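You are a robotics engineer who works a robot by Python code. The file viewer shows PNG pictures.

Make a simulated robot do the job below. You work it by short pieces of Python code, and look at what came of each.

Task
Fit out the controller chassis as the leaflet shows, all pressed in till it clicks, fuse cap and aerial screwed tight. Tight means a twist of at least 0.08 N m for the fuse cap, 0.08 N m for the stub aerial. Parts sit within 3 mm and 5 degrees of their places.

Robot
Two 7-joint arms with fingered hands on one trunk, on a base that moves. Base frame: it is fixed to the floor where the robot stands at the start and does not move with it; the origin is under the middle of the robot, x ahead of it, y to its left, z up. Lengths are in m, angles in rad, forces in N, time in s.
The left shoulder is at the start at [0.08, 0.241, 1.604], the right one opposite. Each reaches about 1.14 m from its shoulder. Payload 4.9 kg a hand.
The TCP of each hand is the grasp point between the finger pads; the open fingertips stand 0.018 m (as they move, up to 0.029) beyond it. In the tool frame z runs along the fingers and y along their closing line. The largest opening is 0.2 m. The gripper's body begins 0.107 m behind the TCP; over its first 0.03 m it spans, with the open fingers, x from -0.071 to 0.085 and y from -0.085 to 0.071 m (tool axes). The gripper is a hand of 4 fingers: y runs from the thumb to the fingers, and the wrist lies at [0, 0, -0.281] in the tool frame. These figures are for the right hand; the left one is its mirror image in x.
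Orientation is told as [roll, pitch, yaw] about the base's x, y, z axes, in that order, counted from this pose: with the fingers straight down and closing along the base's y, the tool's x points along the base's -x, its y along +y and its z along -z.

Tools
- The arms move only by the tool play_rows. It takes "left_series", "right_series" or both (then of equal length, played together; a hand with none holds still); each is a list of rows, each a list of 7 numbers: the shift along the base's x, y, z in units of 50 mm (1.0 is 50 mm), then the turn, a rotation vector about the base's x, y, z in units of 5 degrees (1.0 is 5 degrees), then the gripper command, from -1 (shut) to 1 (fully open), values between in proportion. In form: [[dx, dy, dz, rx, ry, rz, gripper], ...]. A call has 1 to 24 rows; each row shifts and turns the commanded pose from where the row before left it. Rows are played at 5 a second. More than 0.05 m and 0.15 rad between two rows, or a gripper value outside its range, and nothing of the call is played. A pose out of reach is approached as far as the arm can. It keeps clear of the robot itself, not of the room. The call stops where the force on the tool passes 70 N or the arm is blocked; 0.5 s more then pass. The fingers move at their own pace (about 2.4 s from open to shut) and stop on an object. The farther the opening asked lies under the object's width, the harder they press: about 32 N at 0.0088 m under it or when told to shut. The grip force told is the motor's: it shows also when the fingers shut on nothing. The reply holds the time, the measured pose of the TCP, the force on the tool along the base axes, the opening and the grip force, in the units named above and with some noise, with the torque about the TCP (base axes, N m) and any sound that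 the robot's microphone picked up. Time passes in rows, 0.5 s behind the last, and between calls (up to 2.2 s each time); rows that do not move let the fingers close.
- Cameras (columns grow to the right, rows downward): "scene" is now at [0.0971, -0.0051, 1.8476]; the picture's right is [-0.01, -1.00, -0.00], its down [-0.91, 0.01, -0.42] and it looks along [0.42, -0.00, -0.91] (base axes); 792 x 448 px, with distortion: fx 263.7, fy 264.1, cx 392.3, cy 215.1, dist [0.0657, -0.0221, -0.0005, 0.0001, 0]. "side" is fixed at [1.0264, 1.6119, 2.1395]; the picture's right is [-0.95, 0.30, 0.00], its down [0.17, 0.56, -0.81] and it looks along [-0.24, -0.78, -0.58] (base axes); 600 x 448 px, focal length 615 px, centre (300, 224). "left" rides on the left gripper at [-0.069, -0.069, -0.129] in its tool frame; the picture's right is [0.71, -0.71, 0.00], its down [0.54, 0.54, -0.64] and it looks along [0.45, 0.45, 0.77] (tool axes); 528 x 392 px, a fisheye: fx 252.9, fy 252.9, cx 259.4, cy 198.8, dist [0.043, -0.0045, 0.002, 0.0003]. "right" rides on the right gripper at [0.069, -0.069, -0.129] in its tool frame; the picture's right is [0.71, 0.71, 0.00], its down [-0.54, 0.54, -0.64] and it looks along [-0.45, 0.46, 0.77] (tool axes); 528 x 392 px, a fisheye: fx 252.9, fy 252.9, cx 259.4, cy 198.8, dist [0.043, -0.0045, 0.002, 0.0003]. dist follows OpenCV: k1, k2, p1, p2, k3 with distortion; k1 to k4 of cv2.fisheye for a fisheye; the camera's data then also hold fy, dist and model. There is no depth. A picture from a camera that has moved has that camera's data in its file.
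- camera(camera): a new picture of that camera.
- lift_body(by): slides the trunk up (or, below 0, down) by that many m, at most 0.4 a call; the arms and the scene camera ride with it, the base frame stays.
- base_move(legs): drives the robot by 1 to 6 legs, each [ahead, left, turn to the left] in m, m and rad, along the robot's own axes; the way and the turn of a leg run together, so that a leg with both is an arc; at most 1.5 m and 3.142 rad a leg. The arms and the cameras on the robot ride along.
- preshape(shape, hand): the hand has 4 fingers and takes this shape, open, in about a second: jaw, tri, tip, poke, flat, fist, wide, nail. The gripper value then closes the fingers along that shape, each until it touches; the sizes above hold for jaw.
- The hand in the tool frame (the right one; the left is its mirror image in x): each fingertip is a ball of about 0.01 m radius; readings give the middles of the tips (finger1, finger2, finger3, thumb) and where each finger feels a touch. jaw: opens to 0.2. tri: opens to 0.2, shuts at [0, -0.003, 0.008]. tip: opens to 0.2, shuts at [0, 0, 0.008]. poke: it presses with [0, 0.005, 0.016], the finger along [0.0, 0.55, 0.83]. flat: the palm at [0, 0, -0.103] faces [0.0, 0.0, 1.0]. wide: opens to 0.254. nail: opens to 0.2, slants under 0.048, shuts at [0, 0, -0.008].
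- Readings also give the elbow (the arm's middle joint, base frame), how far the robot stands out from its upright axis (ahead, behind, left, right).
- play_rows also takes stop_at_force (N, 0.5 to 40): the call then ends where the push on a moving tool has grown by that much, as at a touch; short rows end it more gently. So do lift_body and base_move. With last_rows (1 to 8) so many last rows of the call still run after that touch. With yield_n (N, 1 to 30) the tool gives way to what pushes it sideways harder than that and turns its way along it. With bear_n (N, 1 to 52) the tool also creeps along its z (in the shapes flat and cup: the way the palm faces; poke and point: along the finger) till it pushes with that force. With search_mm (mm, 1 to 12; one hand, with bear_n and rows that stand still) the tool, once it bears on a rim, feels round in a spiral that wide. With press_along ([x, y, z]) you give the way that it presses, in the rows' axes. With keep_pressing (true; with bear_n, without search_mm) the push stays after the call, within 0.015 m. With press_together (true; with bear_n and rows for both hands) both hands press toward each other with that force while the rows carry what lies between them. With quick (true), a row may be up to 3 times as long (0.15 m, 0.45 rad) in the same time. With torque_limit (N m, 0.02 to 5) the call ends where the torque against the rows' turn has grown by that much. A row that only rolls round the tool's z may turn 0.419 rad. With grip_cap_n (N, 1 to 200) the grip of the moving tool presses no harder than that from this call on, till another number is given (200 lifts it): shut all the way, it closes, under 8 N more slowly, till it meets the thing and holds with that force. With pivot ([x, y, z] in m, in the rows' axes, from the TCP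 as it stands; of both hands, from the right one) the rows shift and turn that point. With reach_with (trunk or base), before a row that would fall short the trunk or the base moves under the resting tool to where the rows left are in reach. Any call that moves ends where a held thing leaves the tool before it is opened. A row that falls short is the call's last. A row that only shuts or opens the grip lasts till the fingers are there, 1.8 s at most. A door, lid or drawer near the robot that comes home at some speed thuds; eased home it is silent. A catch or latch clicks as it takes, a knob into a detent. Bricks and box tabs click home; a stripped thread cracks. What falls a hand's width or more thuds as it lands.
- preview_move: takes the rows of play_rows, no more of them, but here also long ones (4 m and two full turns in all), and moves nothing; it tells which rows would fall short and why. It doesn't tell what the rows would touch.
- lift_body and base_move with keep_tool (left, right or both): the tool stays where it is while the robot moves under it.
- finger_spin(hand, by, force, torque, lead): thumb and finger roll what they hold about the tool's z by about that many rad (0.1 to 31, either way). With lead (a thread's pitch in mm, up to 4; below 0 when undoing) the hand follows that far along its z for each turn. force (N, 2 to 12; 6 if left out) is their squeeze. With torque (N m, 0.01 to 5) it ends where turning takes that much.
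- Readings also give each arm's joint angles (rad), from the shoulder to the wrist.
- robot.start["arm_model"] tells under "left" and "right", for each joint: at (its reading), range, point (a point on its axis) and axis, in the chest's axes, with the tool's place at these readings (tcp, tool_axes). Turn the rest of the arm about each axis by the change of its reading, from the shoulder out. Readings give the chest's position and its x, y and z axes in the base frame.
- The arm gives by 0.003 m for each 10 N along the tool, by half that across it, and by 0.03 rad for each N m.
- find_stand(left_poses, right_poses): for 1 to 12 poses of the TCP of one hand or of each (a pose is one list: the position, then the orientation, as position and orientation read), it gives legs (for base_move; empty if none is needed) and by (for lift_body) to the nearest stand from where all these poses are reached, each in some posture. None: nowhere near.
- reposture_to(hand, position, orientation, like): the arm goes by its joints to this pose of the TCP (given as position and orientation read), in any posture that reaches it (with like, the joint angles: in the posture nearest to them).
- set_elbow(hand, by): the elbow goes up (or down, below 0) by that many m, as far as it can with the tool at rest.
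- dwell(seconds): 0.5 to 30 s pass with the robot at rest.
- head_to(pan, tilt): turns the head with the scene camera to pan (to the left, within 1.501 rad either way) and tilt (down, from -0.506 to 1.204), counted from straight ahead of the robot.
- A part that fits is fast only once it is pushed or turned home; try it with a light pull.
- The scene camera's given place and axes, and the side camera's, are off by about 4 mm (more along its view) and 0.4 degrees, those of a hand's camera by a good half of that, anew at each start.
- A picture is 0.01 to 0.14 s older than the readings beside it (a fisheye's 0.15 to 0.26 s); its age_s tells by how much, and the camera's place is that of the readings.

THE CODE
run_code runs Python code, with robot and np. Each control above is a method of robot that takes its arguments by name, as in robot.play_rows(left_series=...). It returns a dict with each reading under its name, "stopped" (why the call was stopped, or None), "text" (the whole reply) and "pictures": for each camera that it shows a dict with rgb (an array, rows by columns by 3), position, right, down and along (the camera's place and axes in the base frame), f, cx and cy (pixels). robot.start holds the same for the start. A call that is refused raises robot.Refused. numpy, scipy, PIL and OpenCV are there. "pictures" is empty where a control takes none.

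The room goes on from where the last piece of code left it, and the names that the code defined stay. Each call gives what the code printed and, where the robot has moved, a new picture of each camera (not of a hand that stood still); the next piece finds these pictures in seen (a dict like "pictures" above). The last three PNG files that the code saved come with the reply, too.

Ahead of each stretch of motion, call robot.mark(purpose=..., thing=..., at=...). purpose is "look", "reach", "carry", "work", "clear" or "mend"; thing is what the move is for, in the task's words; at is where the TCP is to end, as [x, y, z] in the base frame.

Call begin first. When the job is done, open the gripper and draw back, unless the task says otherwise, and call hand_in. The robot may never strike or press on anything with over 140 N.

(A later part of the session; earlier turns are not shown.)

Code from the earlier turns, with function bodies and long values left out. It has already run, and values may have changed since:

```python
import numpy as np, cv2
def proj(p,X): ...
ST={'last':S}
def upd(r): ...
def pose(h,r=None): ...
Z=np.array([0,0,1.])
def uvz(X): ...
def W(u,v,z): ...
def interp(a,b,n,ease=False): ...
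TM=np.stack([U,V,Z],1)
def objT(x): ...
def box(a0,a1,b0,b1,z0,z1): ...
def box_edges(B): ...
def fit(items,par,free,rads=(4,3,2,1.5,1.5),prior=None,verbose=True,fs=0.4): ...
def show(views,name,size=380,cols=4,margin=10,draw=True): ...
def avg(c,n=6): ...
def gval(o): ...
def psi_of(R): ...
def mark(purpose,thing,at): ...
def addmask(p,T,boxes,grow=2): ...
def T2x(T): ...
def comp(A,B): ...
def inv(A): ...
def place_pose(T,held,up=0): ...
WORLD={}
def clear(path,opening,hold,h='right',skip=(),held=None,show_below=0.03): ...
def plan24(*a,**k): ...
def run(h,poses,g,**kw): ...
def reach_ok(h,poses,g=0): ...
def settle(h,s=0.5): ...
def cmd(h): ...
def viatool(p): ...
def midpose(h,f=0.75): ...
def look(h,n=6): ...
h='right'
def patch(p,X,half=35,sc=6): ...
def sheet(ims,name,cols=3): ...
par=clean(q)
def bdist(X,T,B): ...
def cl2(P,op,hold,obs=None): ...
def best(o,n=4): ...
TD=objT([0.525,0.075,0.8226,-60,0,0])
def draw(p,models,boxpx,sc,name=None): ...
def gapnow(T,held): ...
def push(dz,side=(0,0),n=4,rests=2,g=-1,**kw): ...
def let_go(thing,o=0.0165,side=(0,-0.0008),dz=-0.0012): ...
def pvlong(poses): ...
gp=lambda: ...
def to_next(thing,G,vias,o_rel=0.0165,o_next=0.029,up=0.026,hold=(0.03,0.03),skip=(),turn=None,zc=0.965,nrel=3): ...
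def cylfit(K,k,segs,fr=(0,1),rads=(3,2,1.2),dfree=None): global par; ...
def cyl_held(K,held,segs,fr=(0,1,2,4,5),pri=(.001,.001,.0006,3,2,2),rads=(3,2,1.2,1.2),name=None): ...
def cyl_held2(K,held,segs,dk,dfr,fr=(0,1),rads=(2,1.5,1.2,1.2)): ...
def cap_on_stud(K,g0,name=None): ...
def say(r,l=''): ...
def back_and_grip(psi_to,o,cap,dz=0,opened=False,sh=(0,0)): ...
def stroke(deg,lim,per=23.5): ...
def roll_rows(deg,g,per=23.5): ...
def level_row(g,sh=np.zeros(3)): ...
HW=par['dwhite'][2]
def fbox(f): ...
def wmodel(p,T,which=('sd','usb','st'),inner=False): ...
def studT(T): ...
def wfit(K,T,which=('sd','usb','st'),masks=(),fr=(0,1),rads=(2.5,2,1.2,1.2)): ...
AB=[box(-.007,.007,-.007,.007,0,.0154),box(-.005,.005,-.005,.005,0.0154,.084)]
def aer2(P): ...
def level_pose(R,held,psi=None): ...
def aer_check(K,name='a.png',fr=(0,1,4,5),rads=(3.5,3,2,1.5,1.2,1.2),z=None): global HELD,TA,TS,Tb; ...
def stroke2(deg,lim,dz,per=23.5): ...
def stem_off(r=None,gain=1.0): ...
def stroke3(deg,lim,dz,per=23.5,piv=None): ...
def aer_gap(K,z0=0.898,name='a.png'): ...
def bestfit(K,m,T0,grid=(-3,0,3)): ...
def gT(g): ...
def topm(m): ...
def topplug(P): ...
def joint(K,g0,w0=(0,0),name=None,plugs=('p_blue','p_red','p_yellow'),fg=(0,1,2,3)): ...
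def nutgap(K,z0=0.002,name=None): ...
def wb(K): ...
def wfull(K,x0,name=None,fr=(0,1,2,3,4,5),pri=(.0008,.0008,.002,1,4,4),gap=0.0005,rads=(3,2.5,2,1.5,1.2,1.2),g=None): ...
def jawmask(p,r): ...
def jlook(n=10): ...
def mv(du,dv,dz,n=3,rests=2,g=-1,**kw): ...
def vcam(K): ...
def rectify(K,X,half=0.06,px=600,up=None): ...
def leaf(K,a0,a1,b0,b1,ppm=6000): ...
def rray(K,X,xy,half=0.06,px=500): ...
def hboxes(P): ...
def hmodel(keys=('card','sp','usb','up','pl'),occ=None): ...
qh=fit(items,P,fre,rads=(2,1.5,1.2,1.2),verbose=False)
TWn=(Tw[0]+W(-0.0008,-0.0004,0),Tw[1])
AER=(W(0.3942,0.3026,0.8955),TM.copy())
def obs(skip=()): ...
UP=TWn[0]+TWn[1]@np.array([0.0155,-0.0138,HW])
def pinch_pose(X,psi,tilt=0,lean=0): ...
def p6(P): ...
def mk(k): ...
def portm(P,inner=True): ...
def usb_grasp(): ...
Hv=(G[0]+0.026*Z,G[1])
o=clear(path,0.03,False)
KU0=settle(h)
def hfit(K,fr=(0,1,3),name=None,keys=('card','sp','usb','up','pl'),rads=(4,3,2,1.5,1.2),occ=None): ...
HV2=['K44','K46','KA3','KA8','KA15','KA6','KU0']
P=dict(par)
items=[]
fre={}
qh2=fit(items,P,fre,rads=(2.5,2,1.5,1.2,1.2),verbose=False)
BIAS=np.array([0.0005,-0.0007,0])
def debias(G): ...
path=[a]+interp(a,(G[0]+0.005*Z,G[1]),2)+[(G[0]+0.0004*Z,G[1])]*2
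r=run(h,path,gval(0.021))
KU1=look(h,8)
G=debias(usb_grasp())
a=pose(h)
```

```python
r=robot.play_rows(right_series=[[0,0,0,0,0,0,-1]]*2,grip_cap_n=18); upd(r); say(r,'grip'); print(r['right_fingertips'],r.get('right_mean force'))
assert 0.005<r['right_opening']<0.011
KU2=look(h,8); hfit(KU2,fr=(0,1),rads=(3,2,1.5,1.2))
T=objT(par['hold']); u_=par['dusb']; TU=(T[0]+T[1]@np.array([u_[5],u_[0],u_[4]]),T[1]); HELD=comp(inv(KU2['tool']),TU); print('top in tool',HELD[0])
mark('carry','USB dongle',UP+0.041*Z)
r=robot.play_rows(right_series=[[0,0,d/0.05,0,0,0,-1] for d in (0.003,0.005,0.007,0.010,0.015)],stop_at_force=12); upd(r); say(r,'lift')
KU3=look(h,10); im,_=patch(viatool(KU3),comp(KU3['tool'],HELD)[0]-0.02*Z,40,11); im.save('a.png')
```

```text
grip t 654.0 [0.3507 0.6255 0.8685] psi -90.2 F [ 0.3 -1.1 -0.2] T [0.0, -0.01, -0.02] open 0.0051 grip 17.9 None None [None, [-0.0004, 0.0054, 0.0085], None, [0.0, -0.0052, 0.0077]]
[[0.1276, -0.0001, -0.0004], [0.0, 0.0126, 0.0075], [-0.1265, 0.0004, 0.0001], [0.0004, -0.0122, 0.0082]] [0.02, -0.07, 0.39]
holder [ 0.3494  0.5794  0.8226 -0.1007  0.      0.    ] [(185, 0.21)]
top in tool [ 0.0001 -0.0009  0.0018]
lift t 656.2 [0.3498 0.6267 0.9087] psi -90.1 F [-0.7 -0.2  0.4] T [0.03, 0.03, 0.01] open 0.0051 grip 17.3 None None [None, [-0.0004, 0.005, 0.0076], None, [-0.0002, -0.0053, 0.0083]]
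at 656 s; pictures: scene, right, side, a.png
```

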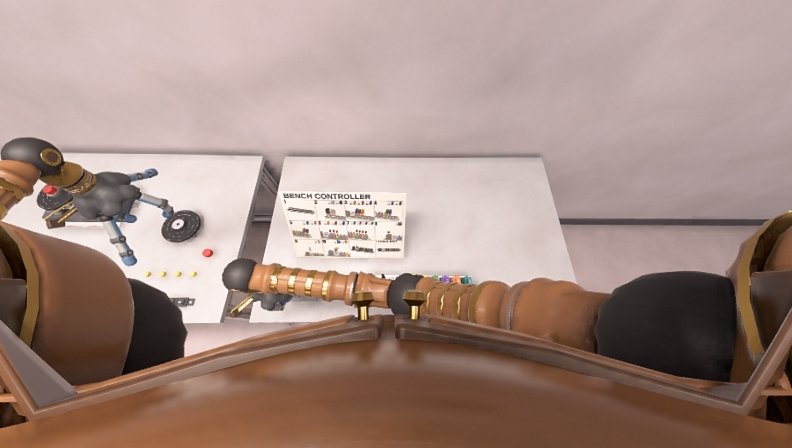

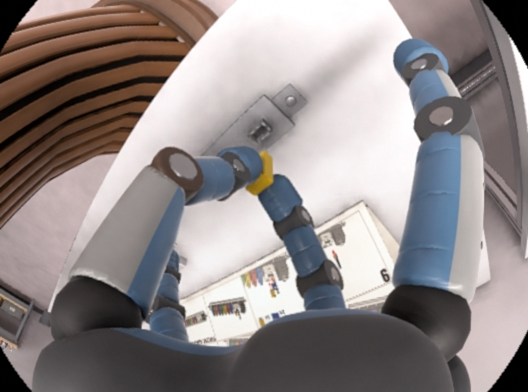

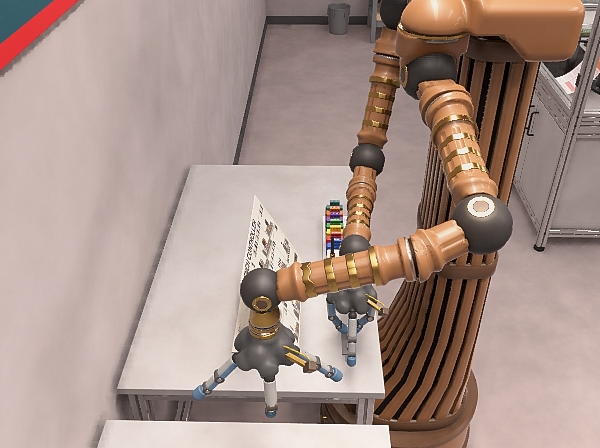

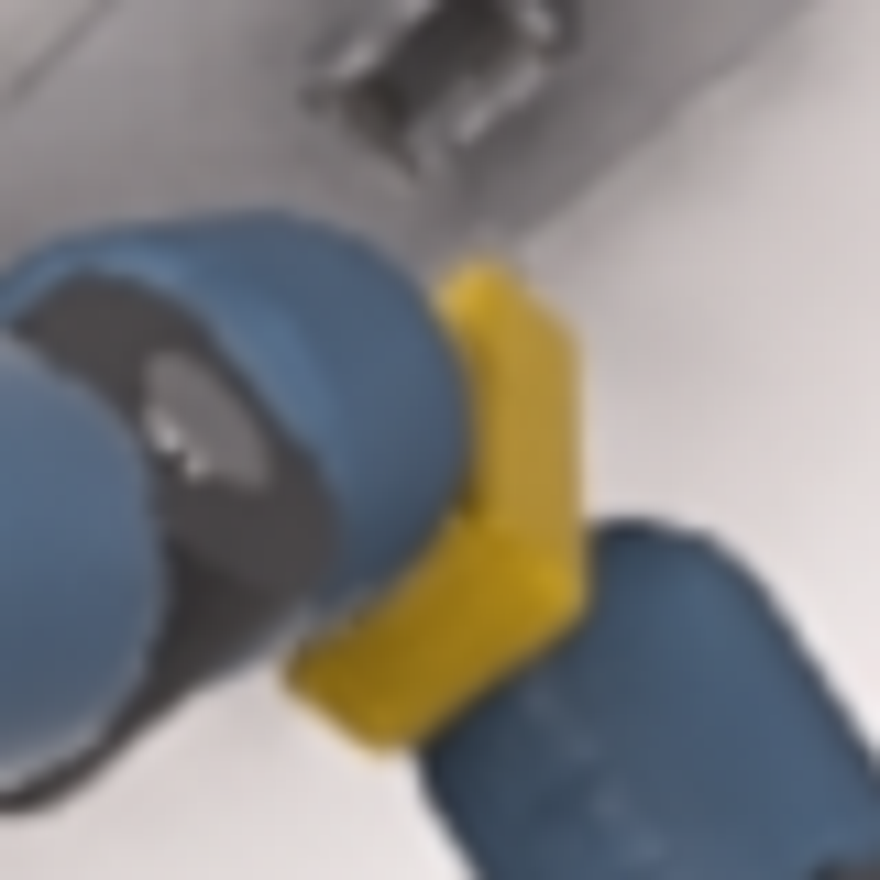

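```python
WORLD.pop('dongle',None)
par['ddon']=np.array([0.009,0.0167,0.027,0.0395])
def donm(P):
    d=P['ddon']; B=box(-d[0]/2,d[0]/2,-d[1]/2,d[1]/2,-d[2],0); return box_edges(B),[B]
def part_fit(K,held,mf,fr,pri,dfree=None,rads=(2.5,2,1.5,1.2,1.2)):
    p=viatool(K); x0=T2x(comp(K['tool'],held)); fre={'h':list(fr)}; fre.update(dfree or {})
    qq=fit([(p,lambda P:objT(P['h']),mf)],dict(par,h=x0.copy()),fre,rads=rads,prior={'h':np.array(pri)*0.4},verbose=False)
    T=objT(qq['h']); hd=comp(inv(K['tool']),T); print('part',qq['h'].round(4),qq['_res'],'in tool',hd[0].round(4),hd[1][:,2].round(3),{k:qq[k].round(4) for k in (dfree or {})}); return hd,qq
H1,q1=part_fit(KU3,HELD,donm,(0,1,3,4,5),(.001,.001,.001,2,3,1),{'ddon':[2]})
p=viatool(KU3); show([(p,[(objT(q1['h']),donm(q1))])],'a.png',700,margin=15)
SD_=avg('side',12); rectify(SD_,comp(KU3['tool'],H1)[0]-0.02*Z,0.06,700).save('b.png')
```

```text
part [ 0.349   0.6267  0.9069 -0.0239 -0.1998  0.0097] [(28, 0.15)] in tool [-0.     -0.0009  0.0018] [-0.041  0.001 -0.999] {'ddon': array([0.009 , 0.0167, 0.0265, 0.0395])}
at 656 s; pictures: a.png, b.png
```

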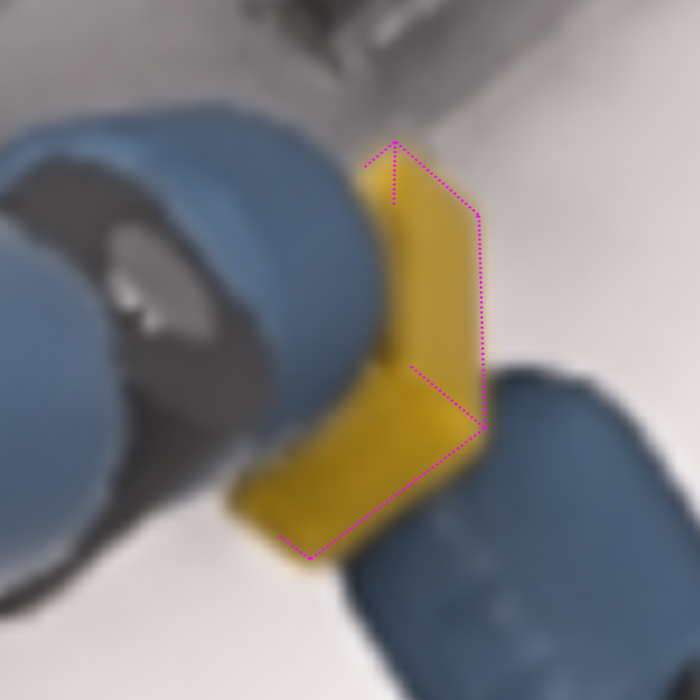

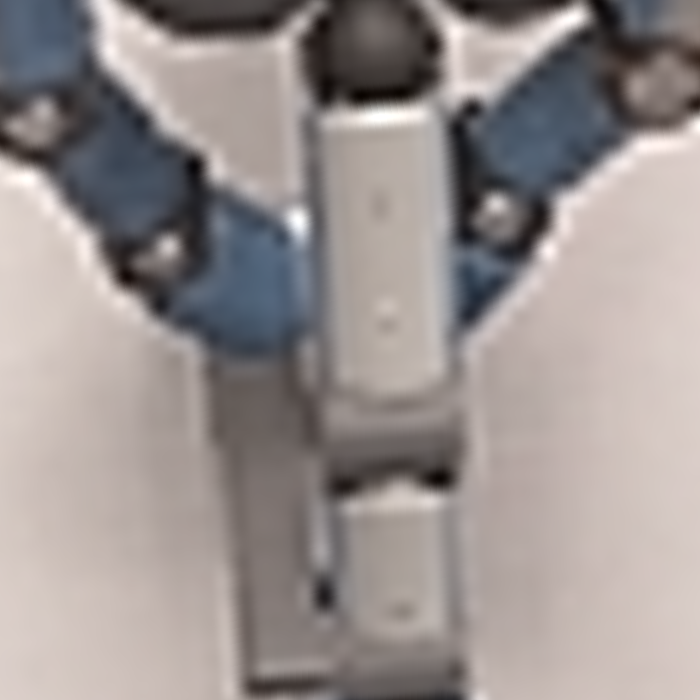

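```python
par['ddon']=np.array([0.009,0.017,0.0268,0.039]); LD=0.039
def donm(P):
    d=P['ddon']; B=box(-d[0]/2,d[0]/2,-d[1]/2,d[1]/2,LD-d[2],LD); return box_edges(B),[B]
HELD=(H1[0]-LD*H1[1][:,2],H1[1])
def portT(T): return (T[0]+T[1]@np.array([par['fusb'][0],par['fusb'][1],HW]),T[1])
TS=portT(TWn); Hv=place_pose(TS,HELD,0.022); a=(cmd(h)[0],pose(h)[1]); x=uvz(Hv[0]); print(x,uvz(Hv[1][:,2]))
path=plan24(a,[W(0.355,0.60,0.99),W(0.385,0.42,1.045),W(x[0],x[1],1.045)],Hv,hold=(0.03,0.03),rad=0.035,ds=0.04); print(len(path))
DB=[box(-.005,.005,-.009,.009,0,LD)]
def pathclear(path,op,hold,held=None,hb=None,skip=()):
    ob=obs(skip); out={}
    P2=[Q for i in range(len(path)-1) for Q in interp(path[i],path[i+1],4)]
    for Q in P2:
        o=cl2(Q,op,hold,ob)
        if held is not None:
            T=comp(Q,held); X=np.array([a+(b-a)*t for a,b in box_edges(hb) for t in (0,.5,1)]); X=T[0]+X@T[1].T
            for n,Tb_,B in ob: o['part-'+n]=bdist(X,Tb_,B).min()
        for k,v in o.items(): out[k]=min(out.get(k,9),v)
    print(best(out,6)); return out
o=pathclear(path,0.007,True,HELD,DB[0]); assert min(o.values())>0.008 and reach_ok(h,path)
r=run(h,path,-1); assert not r['stopped'] and not r.get('heard')
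KU4=settle(h); say(ST['last']); print(ST['last']['right_joint angles'],ST['last']['right_elbow'])
```

```text
[0.3962 0.2741 0.9583] [ 0.0011 -0.0405 -0.9992]
16
{'part-aerial1': 8.0, 'part-aerial0': 11.8, 'part-white2': 13.0, 'aerial1': 13.7, 'cap0': 15.7, 'part-white0': 22.0}
Traceback (most recent call last):
  File "code280", line 19, in <module>
    o=pathclear(path,0.007,True,HELD,DB[0]); assert min(o.values())>0.008 and reach_ok(h,path)
                                                    ^^^^^^^^^^^^^^^^^^^^^^^^^^^^^^^^^^^^^^^^^^
AssertionError
at 656 s; pictures: scene, side
```

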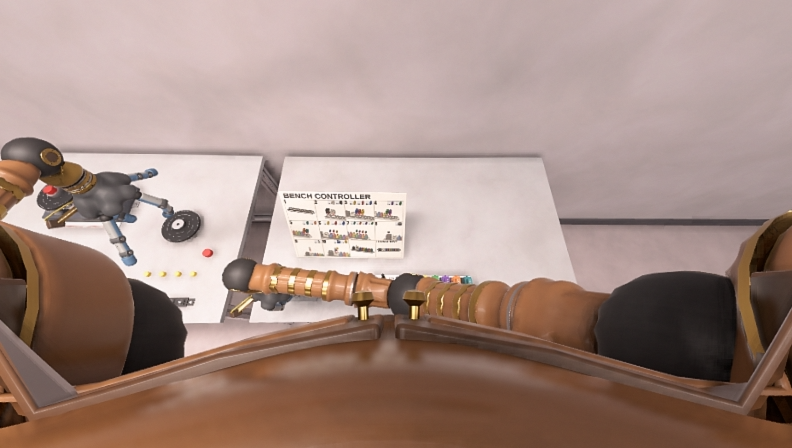

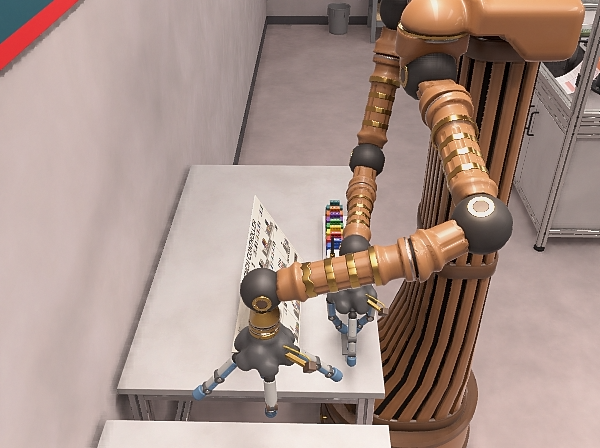

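```python
path=plan24(a,[W(0.355,0.60,0.99),W(0.385,0.42,1.062),W(x[0],x[1]-0.008,1.062),W(x[0],x[1]-0.003,1.0)],Hv,hold=(0.03,0.03),rad=0.03,ds=0.036); print(len(path))
o=pathclear(path,0.007,True,HELD,DB[0]); print(np.array([uvz(comp(P_,HELD)[0]) for P_ in path[-8:]]).round(3)); assert min(o.values())>0.011 and reach_ok(h,path)
r=run(h,path,-1); assert not r['stopped'] and not r.get('heard')
KU4=settle(h); say(ST['last']); print(ST['last']['right_joint angles'],ST['last']['right_elbow'])
def port_meas(K,name='a.png',fr=(0,1,4),useport=True):
    global HELD,TS,TD
    HELD,qq=part_fit(K,HELD,donm,fr,(.001,.001,.001,1,3,1)); TD=comp(K['tool'],HELD)
    p=addmask(addmask(viatool(K),TD,[box(-.0045,.0045,-.0085,.0085,0.012,LD),box(-.0025,.0025,-.006,.006,0,0.012)],1),AER,AB,1)
    K2=dict(K,mask=p['mask']); Tb=bestfit(K2,'white',TWn,grid=(-1.5,1.5)); Tm=Tb
    if useport:
        x0=T2x(Tb); q2=fit([(p,lambda P:objT(P['h']),portm)],dict(par,h=x0.copy()),{'h':[0,1]},rads=(1.8,1.5,1.2,1.0),verbose=False); print('port shift',((q2['h']-x0)[:2]*1e3).round(2),q2['_res']); Tm=objT(q2['h'])
    TS=portT(Tm); d=T2x(TD)-T2x(TS); print('tip - seat',(d[:3]*1e3).round(1),d[3:].round(1))
    if name: show([(p,[(Tm,portm(par)),(Tb,topm('white')(par)),(TD,donm(par))])],name,900,margin=8)
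    return d,Tb,Tm
d,Tb,Tm=port_meas(KU4)
```

```text
18
{'part-aerial0': 11.8, 'part-white2': 13.0, 'aerial1': 13.7, 'part-aerial1': 13.8, 'cap0': 15.7, 'part-white0': 22.0}
[[0.388 0.373 1.021]
 [0.39  0.339 1.021]
 [0.393 0.305 1.021]
 [0.395 0.273 1.012]
 [0.395 0.269 0.979]
 [0.395 0.272 0.945]
 [0.395 0.273 0.926]
 [0.395 0.274 0.917]]
t 661.1 uvz [0.3966 0.2738 0.958 ] psi -90.1 z [ 0.001 -0.044 -0.999] F [-0.2 -0.2 -0.7] mean None T [0.01 0.   0.05] open 0.0051 grip 17.8
   | right_touch: [-, [-0.0002, 0.0047, 0.007], -, [0.0005, -0.0047, 0.0076]]
 t 661.6 [0.3968 0.2738 0.9584] psi -90.1 F [-0.3  0.1 -0.1] T [0.03, -0.01, 0.03] open 0.0051 grip 17.9 None None [None, [-0.0008, 0.0051, 0.0072], None, [0.0005, -0.0054, 0.0082]]
[0.559, 0.864, -2.255, 2.138, 0.641, -1.555, 1.887] [0.4351, -0.2676, 1.2969]
part [ 0.3961  0.2736  0.9176 -0.019  -0.4228 -0.1048] [(22, 0.23)] in tool [ 0.0017 -0.0008  0.0408] [-0.037  0.001 -0.999] {}
white [-0.1 -0.8  0. ] [(105, 0.19)] [[-0.1, -0.8], [-0.1, -0.8], [-0.1, -0.8]]
port shift [0.35 0.01] [(44, 0.22)]
tip - seat [ 0.5  0.4 22.1] [ 0.  -0.4 -0.1]
at 662 s; pictures: scene, right, side, a.png
```

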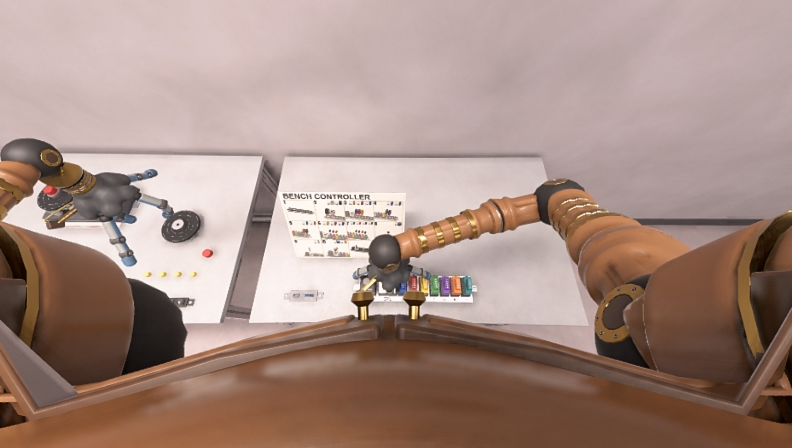

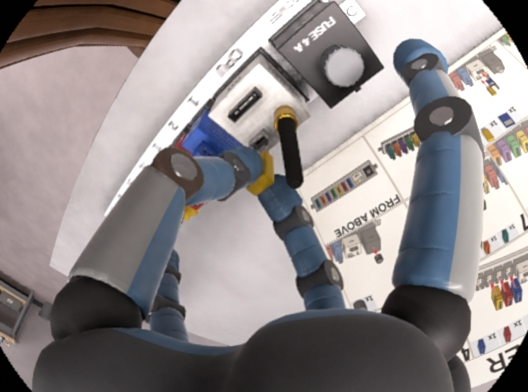

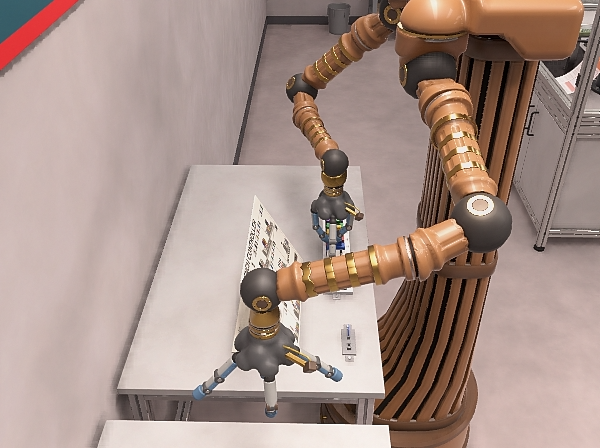

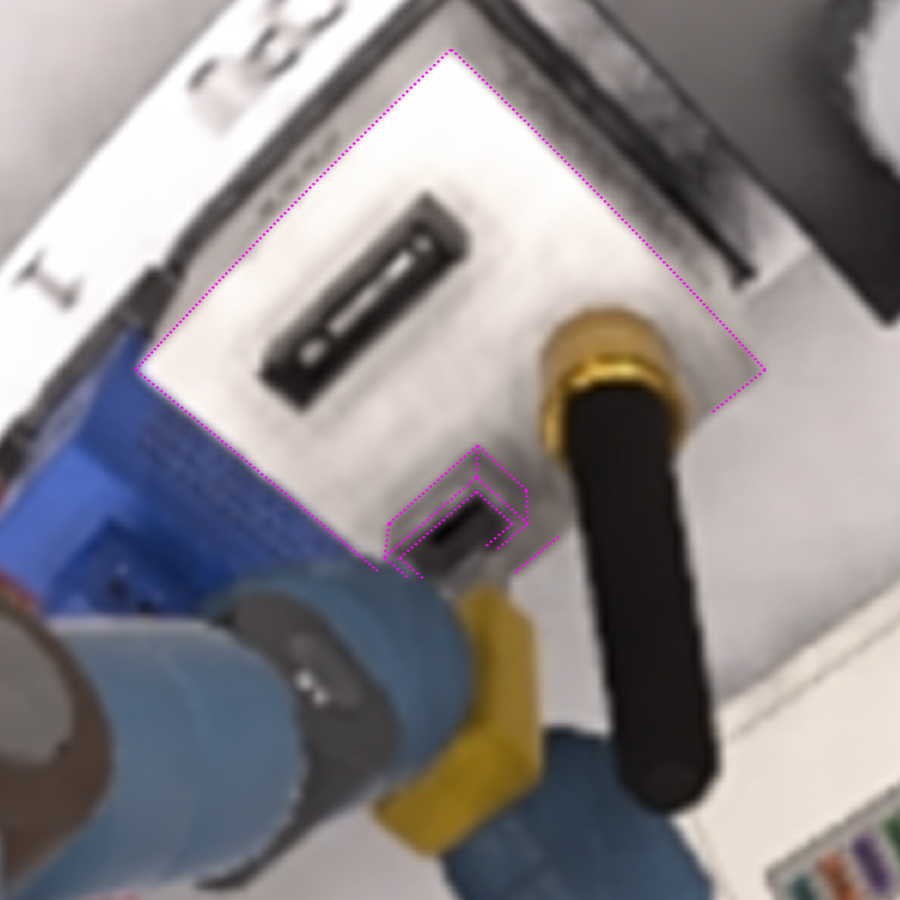

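```python
print('cmd-pose',uvz(cmd(h)[0]-pose(h)[0]))
F,r=push(-0.0100,side=(-0.0004,-0.0003),n=3,rests=2)
KU5=look(h,10); d,Tb,Tm=port_meas(KU5,useport=False); print(ST['last']['right_joint angles'])
```

```text
cmd-pose [-0.0009  0.0002  0.0002]
t 662.7 cmd z 0.9486 meas [0.3958 0.2731 0.9488] gap 12.5 F [ 0.3  0.3 -0.2] T [0.01, -0.01, -0.01] None None [None, [0.0003, 0.0049, 0.0077], None, [0.0005, -0.0048, 0.0084]]
part [ 0.3953  0.273   0.908  -0.019  -0.3983 -0.1048] [(25, 0.22)] in tool [ 0.0017 -0.0007  0.0408] [-0.037  0.001 -0.999] {}
white [-0.4 -0.3  0. ] [(105, 0.19)] [[-0.4, -0.3], [-0.4, -0.3], [-0.4, -0.3]]
tip - seat [ 0.3 -0.7 12.5] [ 0.  -0.4 -0.1]
[0.562, 0.859, -2.269, 2.119, 0.628, -1.538, 1.881]
at 663 s; pictures: scene, right, side, a.png
```

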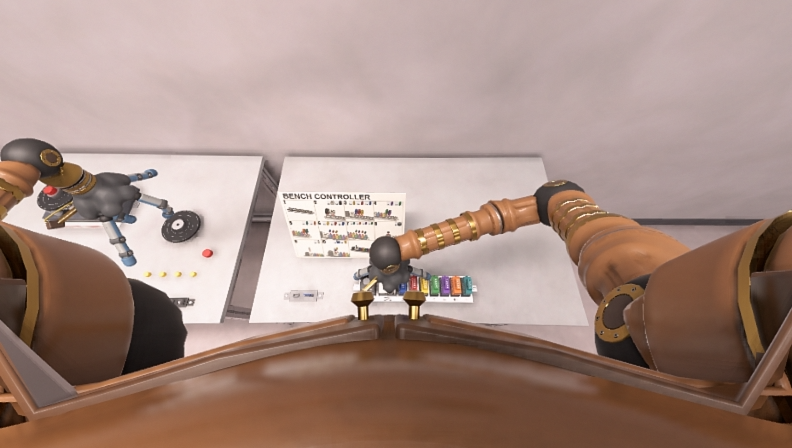

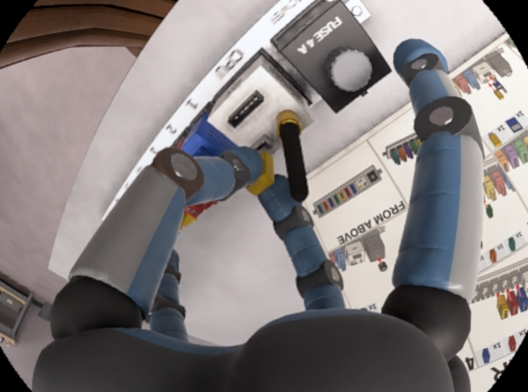

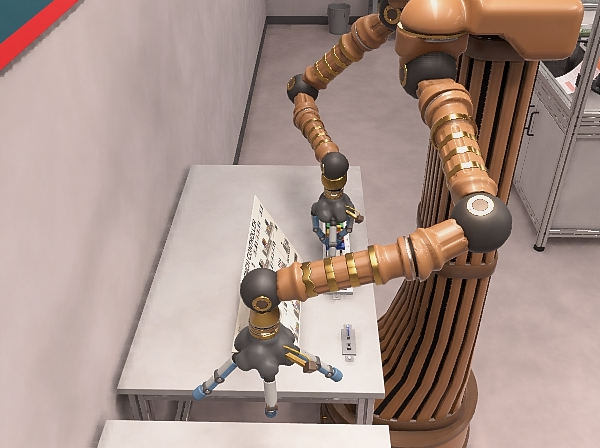

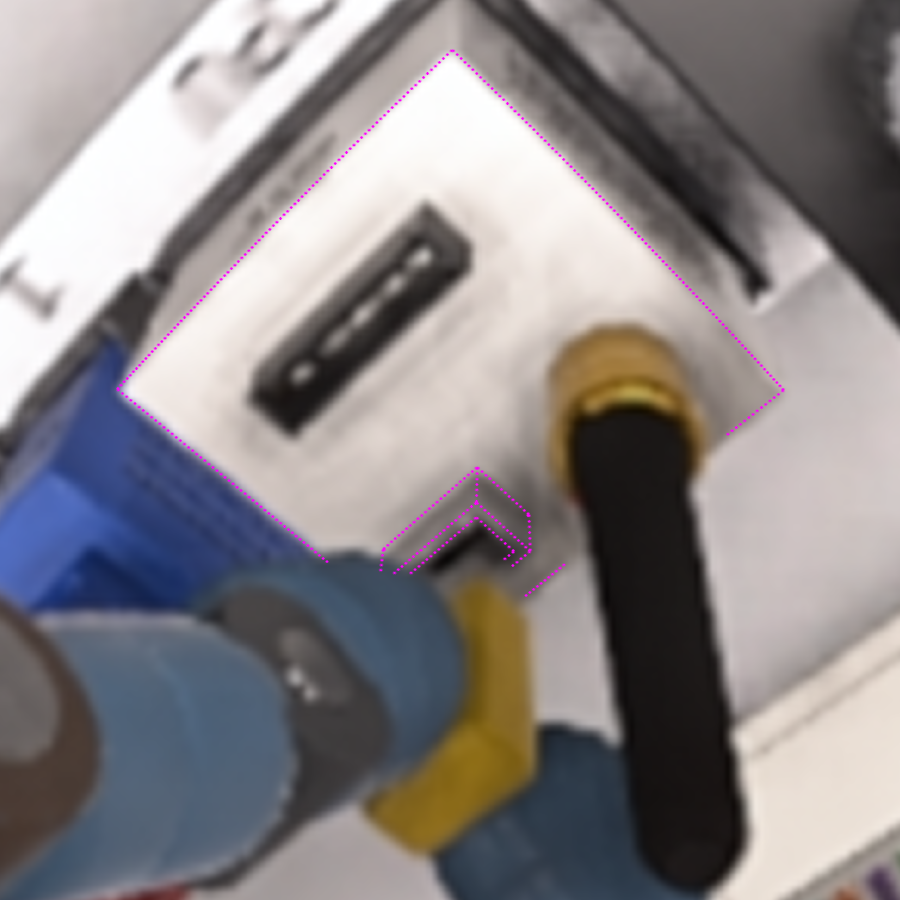

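```python
mark('work','USB dongle',place_pose(TS,HELD)[0])
rows=[[*map(float,W(0,0.0006,-0.0012)/0.05),0,0,0,-1]]+[[0,0,-0.0018/0.05,0,0,0,-1]]*3+[[0,0,0,0,0,0,-1]]*2
r=robot.play_rows(right_series=rows,stop_at_force=9); upd(r); say(r,'in'); print('gap',gapnow(TS,HELD),uvz(np.array(r.get('right_mean force',r['right_contact_force']))))
```

```text
in t 664.1 [0.3951 0.2738 0.9434] psi -90.1 F [-0.2 -0.2  4.7] T [0.01, 0.03, 0.04] open 0.0051 grip 18.0 None None [None, [0.0002, 0.0055, 0.0088], None, [-0.0001, -0.0053, 0.0085]]
gap 0.0071413568445969355 [-0.3943  0.4788  4.25  ]
at 664 s; pictures: scene, right, side
```

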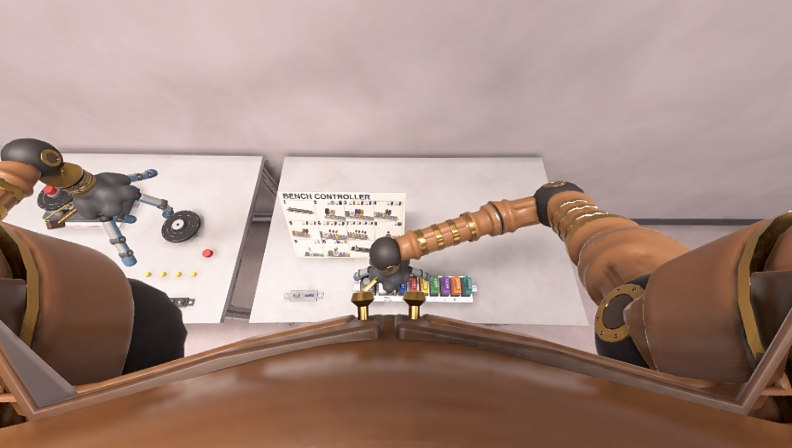

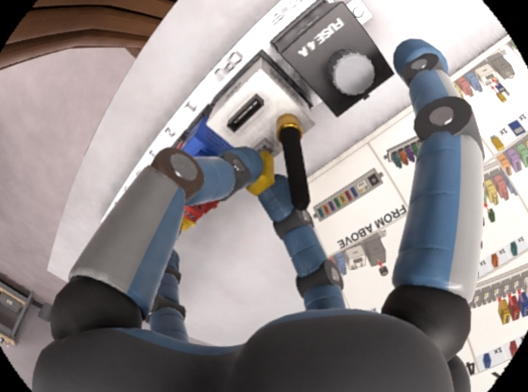

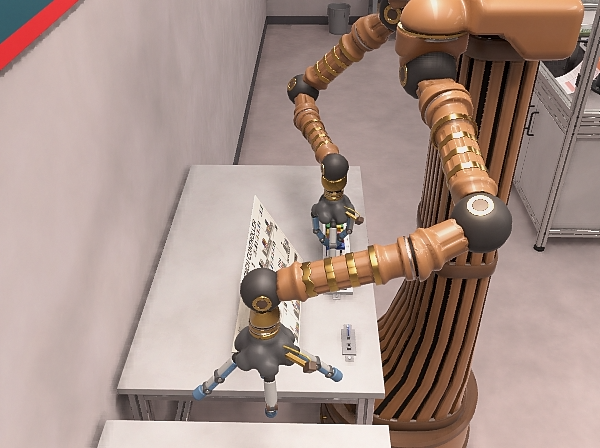

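```python
KU6=look(h,16); d,Tb,Tm=port_meas(KU6,name=None,useport=False)
def plugm2(P): B=box(-.00225,.00225,-.006,.006,0,0.0122); return box_edges(B),[B]
ims=[]
for K in (KU4,KU5,KU6):
    p=viatool(K); c=proj(p,comp(K['tool'],HELD)[0]+0.005*Z); bx=(int(c[0])-17,int(c[1])-20,int(c[0])+17,int(c[1])+14)
    g=np.clip((p['rgb'].astype(float)-40)*1.7,0,255).astype(np.uint8); p2=dict(p,rgb=g)
    ims.append(draw(p2,[],bx,16))
for K in (KU4,KU5,KU6):
    p=viatool(K); c=proj(p,comp(K['tool'],HELD)[0]+0.005*Z); bx=(int(c[0])-17,int(c[1])-20,int(c[0])+17,int(c[1])+14)
    g=np.clip((p['rgb'].astype(float)-40)*1.7,0,255).astype(np.uint8); p2=dict(p,rgb=g); Tb_=bestfit(K,'white',TWn,grid=(0,)); T=comp(K['tool'],HELD)
    ims.append(draw(p2,[(Tb_,[(a,b) for a,b in portm(par)[0] if min(a[2],b[2])>HW+0.001],(255,0,255)),(T,[(a,b) for a,b in plugm2(par)[0] if max(a[2],b[2])<0.001],(0,255,0)),(T,[(a,b) for a,b in donm(par)[0] if max(a[2],b[2])<0.02],(0,0,255))],bx,16))
sheet(ims,'a.png',3)
```

```text
part [ 0.3945  0.2739  0.9026 -0.0259 -0.4687  0.0668] [(24, 0.43)] in tool [ 0.0018 -0.0005  0.0408] [-0.034  0.001 -0.999] {}
white [-0.5 -0.1  0. ] [(101, 0.17)] [[-0.5, -0.1], [-0.5, -0.1], [-0.5, -0.1]]
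tip - seat [-0.3  0.   7.1] [ 0.  -0.5  0.1]
white [-0.  -0.8  0. ] [(118, 0.22)] []
white [-0.4 -0.3  0. ] [(112, 0.22)] []
white [-0.5 -0.1  0. ] [(110, 0.19)] []
at 664 s; pictures: a.png
```

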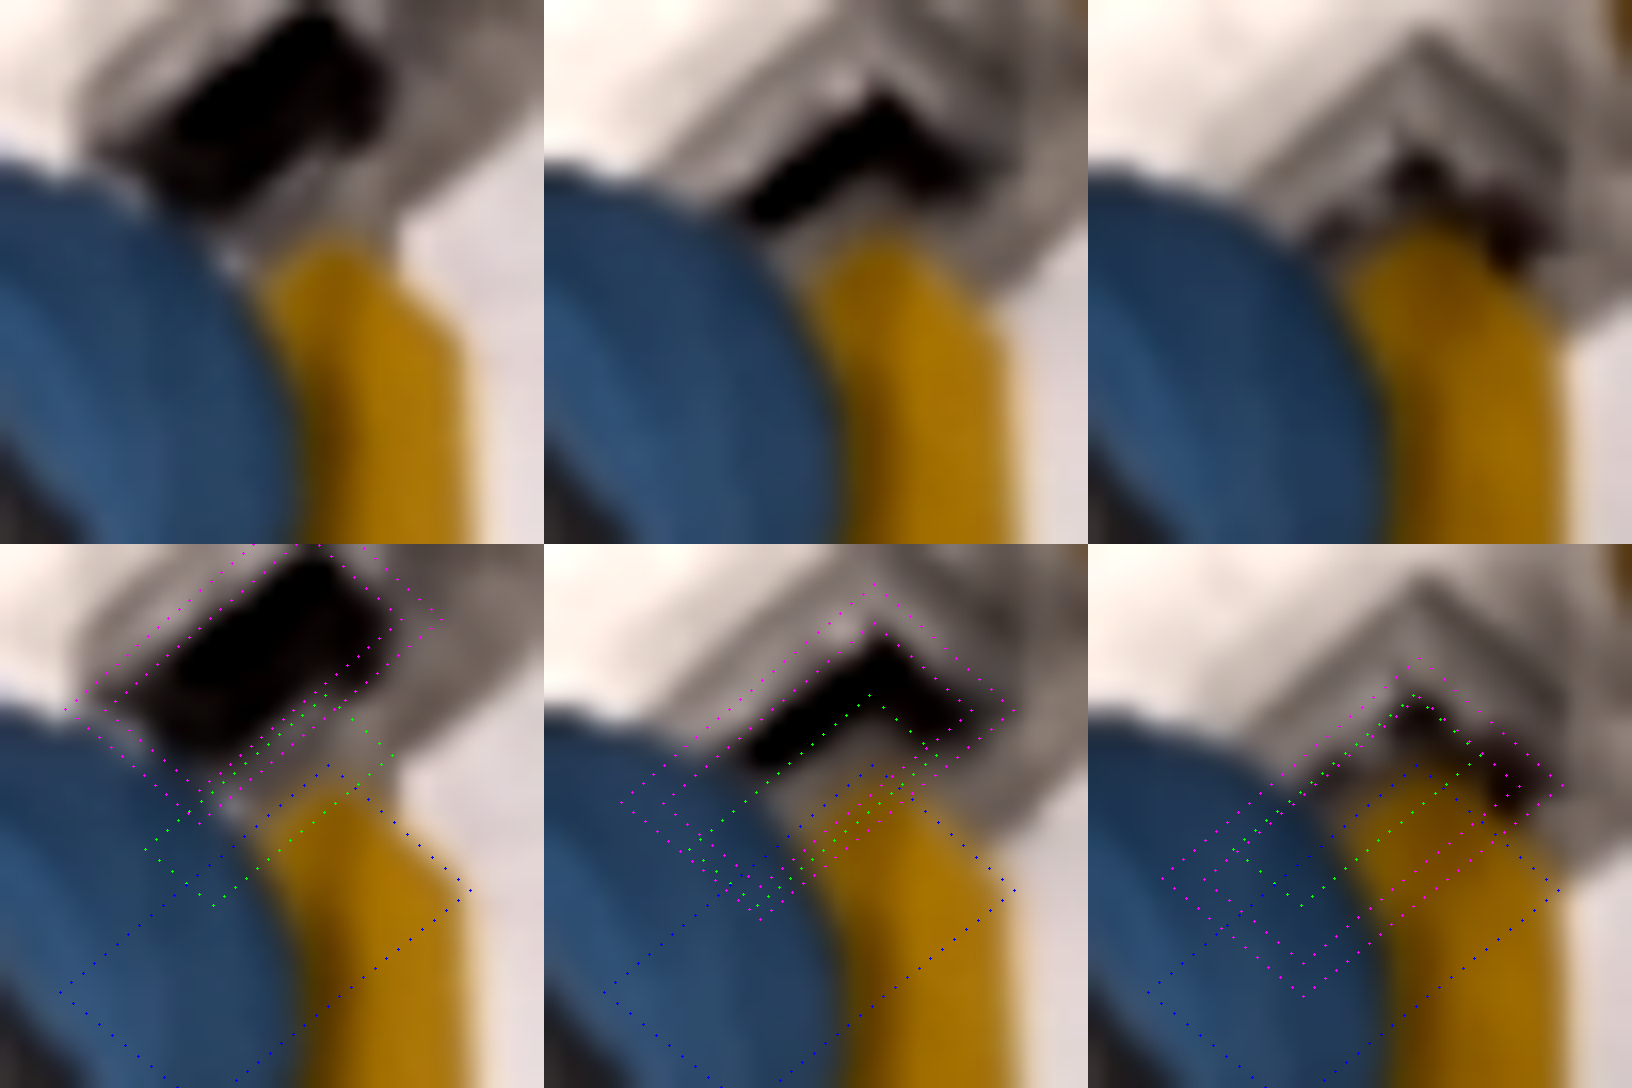

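```python
F,r=push(-0.0032,side=(0.0001,0.0),n=3,rests=2)
if F[2]<10.5 and not r.get('heard'): F,r=push(-0.003,n=3,rests=2)
```

```text
t 665.2 cmd z 0.9386 meas [0.3958 0.2749 0.9412] gap 4.9 F [-0.3  0.4  8. ] T [0.02, 0.04, -0.02] None None [None, [0.0009, 0.005, 0.0084], None, [0.0, -0.0057, 0.0082]]
t 666.3 cmd z 0.9360 meas [0.3951 0.2745 0.9395] gap 3.2 F [-0.1 -0.4  9.8] T [-0.01, 0.01, -0.01] None None [None, [-0.001, 0.0055, 0.0083], None, [0.0006, -0.0051, 0.0074]]
at 666 s; pictures: scene, right, side
```

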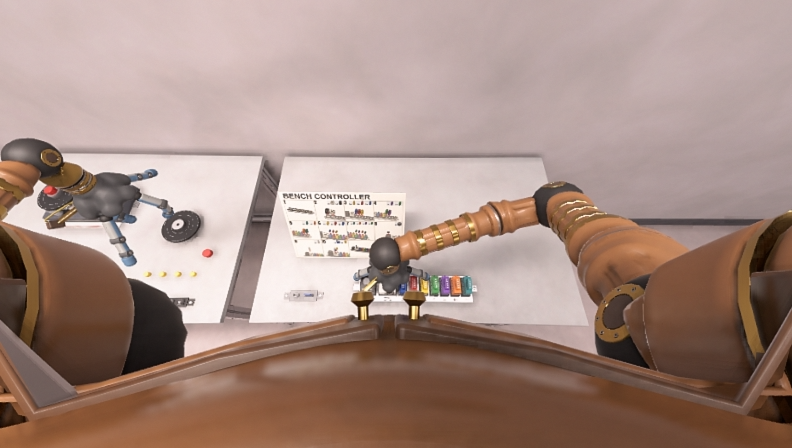

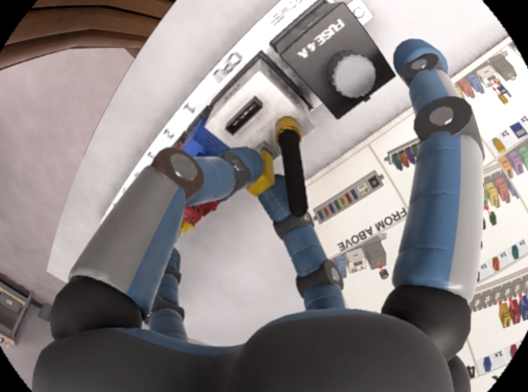

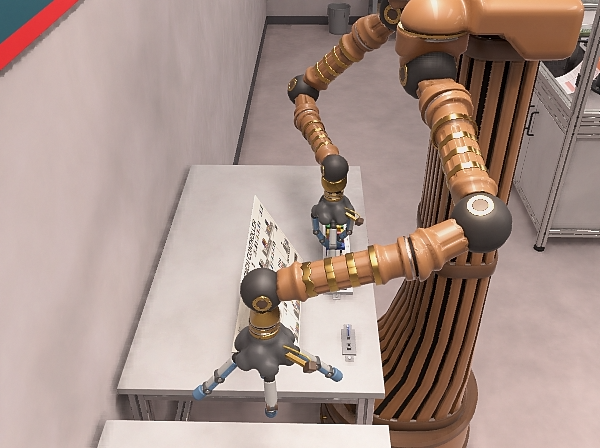

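```python
F,r=push(-0.0035,n=3,rests=2)
if F[2]<14 and not r.get('heard'): F,r=push(-0.002,n=2,rests=2)
```

```text
t 667.4 cmd z 0.9325 meas [0.3965 0.2744 0.9358] gap -0.5 F [ 0.3 -0.7  9.3] T [-0.04, -0.02, -0.01] snap None [None, [0.0004, 0.0049, 0.0083], None, [0.0002, -0.0046, 0.0081]]
at 667 s; pictures: scene, right, side
```

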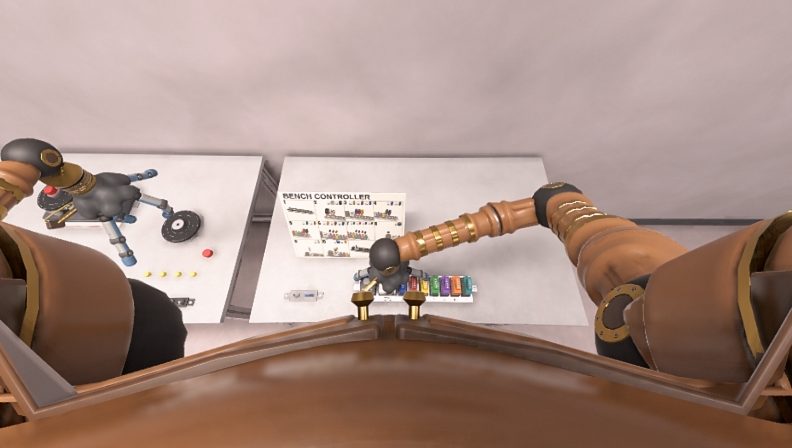

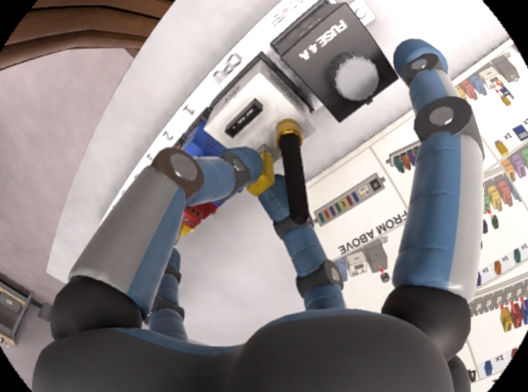

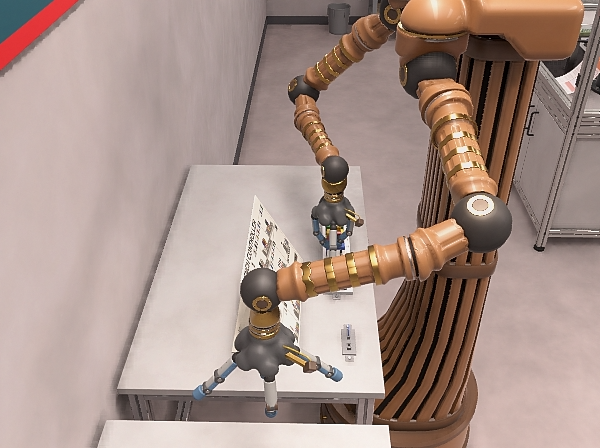

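```python
F,r=push(0.0044,n=3,rests=2)
for i in range(2):
    if F[2]<-2.2 or r.get('heard'): break
    F,r=push(float(np.clip((F[2]+3.0)*0.00038,0.0006,0.0015)),n=1,rests=2)
```

```text
t 668.5 cmd z 0.9370 meas [0.3954 0.2747 0.937 ] gap 0.7 F [-0.3  0.4 -1. ] T [0.03, 0.03, 0.0] None None [None, [0.0001, 0.0045, 0.0083], None, [-0.0007, -0.0048, 0.0082]]
t 669.2 cmd z 0.9375 meas [0.3953 0.2746 0.9371] gap 0.8 F [ 0.2  0.3 -2.2] T [0.0, 0.0, 0.04] None None [None, [0.0, 0.0049, 0.0081], None, [0.0001, -0.0045, 0.008]]
t 669.9 cmd z 0.9385 meas [0.3946 0.273  0.9373] gap 1.0 F [-0.4  1.3 -4.5] T [0.02, 0.04, -0.02] None None [None, [-0.0004, 0.0047, 0.0074], None, [-0.0002, -0.0053, 0.0077]]
at 670 s; pictures: scene, side
```

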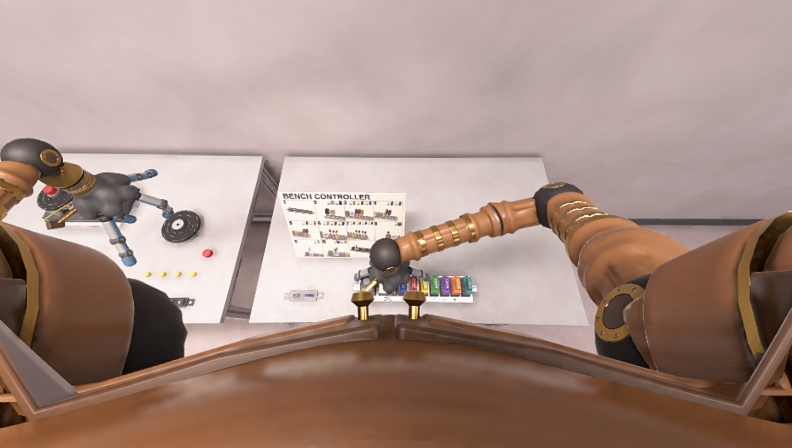

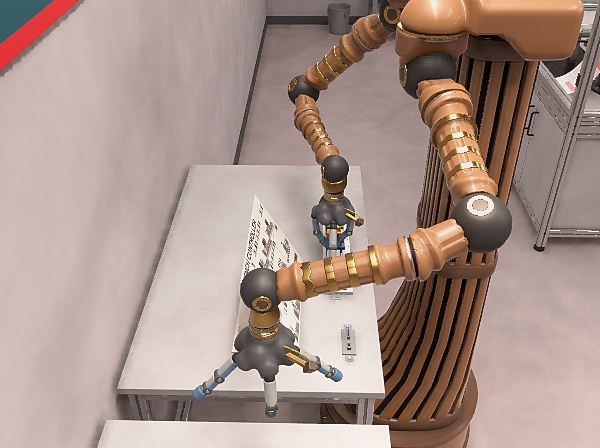

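```python
r=let_go('USB dongle',0.022,side=(0.0003,0.0005),dz=-0.002); say(r)
WORLD['dongle_in']=((UP,TM.copy()),[box(-.0045,.0045,-.0085,.0085,0.009,0.0395)])
par['hold']=np.array([0.3500,0.5787,0.8226,0.1,0,0.]); TH=objT(par['hold']); B=hboxes(par); WORLD['holder']=(TH,[B['pl'],B['sp'],B['up']]); WORLD['card']=(TH,[B['card']])
def sd_grasp():
    T=objT(par['hold']); X=T[0]+T[1]@np.array([0,0,par['dsd'][2]-0.0055]); return pinch_pose(X,par['hold'][3],0,0)
G=sd_grasp(); Hv=(G[0]+0.024*Z,G[1]); a=(cmd(h)[0],pose(h)[1]); x=uvz(a[0])
path=[a,(a[0]+0.006*Z,a[1])]+plan24((a[0]+0.02*Z,a[1]),[W(x[0],x[1]-0.002,1.04),W(0.375,0.40,1.04),W(0.35,0.575,0.98)],Hv,hold=(0.11,0.04),rad=0.035); print(len(path))
o=pathclear(path[2:],0.038,False); o=pathclear(path[2:6],0.022,True); print(reach_ok(h,path[:25])); print([round(psi_of(P_[1])) for P_ in path])
```

```text
t 671.4 uvz [0.3962 0.2747 0.9355] psi -90.0 z [ 0.002 -0.043 -0.999] F [ 0.1 -0.4 -0.4] mean None T [-0.02  0.    0.02] open 0.0218 grip 0.1
 t 671.4 [0.3962 0.2747 0.9355] psi -90.0 F [ 0.1 -0.4 -0.4] T [-0.02, 0.01, 0.02] open 0.0218 grip 0.1 None None None
19
{'card0': 15.6, 'dongle_in0': 20.0, 'leaflet': 20.7, 'aerial1': 21.2, 'holder2': 29.8, 'holder1': 32.7}
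{'dongle_in0': 14.0, 'aerial1': 16.3, 'cap0': 17.7, 'p_yellow0': 31.5, 'black0': 31.5, 'black1': 33.8}
True
[-90, -90, -90, -90, -90, -90, -82, -73, -65, -57, -49, -40, -32, -24, -16, -7, 0, 0, 0]
at 671 s; pictures: scene, right, side
```

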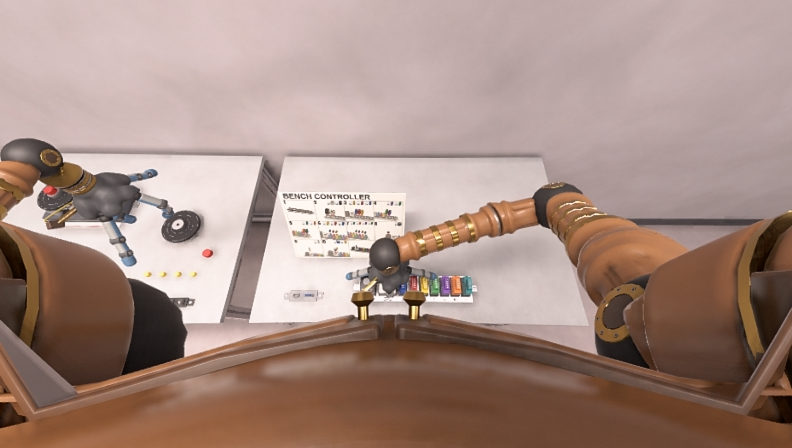

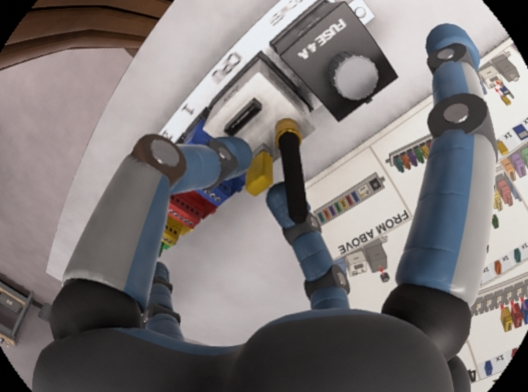

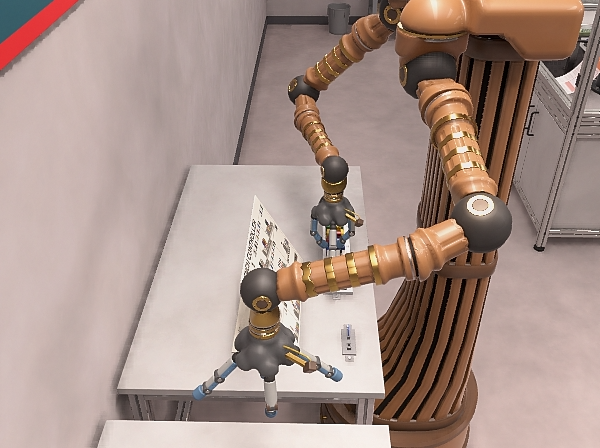

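```python
KU7=look(h,10)
mark('reach','SD card',G[0]); r=run(h,path,[gval(0.022)]*3+[gval(0.038)]*(len(path)-4)); assert not r['stopped'] and not r.get('heard')
KD0=settle(h); say(ST['last']); print(ST['last']['right_joint angles'],uvz(np.array(ST['last']['right_elbow'])))
hfit(KD0,keys=('card','sp','pl'),name='a.png')
```

```text
t 675.5 uvz [0.3505 0.5758 0.8863] psi -0.0 z [-0.006 -0.004 -1.   ] F [ 0.1 -0.2  0.6] mean None T [-0.01  0.03  0.01] open 0.0372 grip 0.0
 t 676.0 [0.3506 0.5761 0.8866] psi -0.0 F [0.3 0.  0.4] T [0.01, 0.0, 0.0] open 0.0372 grip 0.2 None None None
[-0.457, 0.934, -1.859, 1.388, 0.958, -1.23, 0.494] [0.4996 0.2216 1.3313]
holder [0.3497 0.5775 0.8226 0.0323 0.     0.    ] [(285, 0.32)]
at 676 s; pictures: scene, right, side, a.png
```

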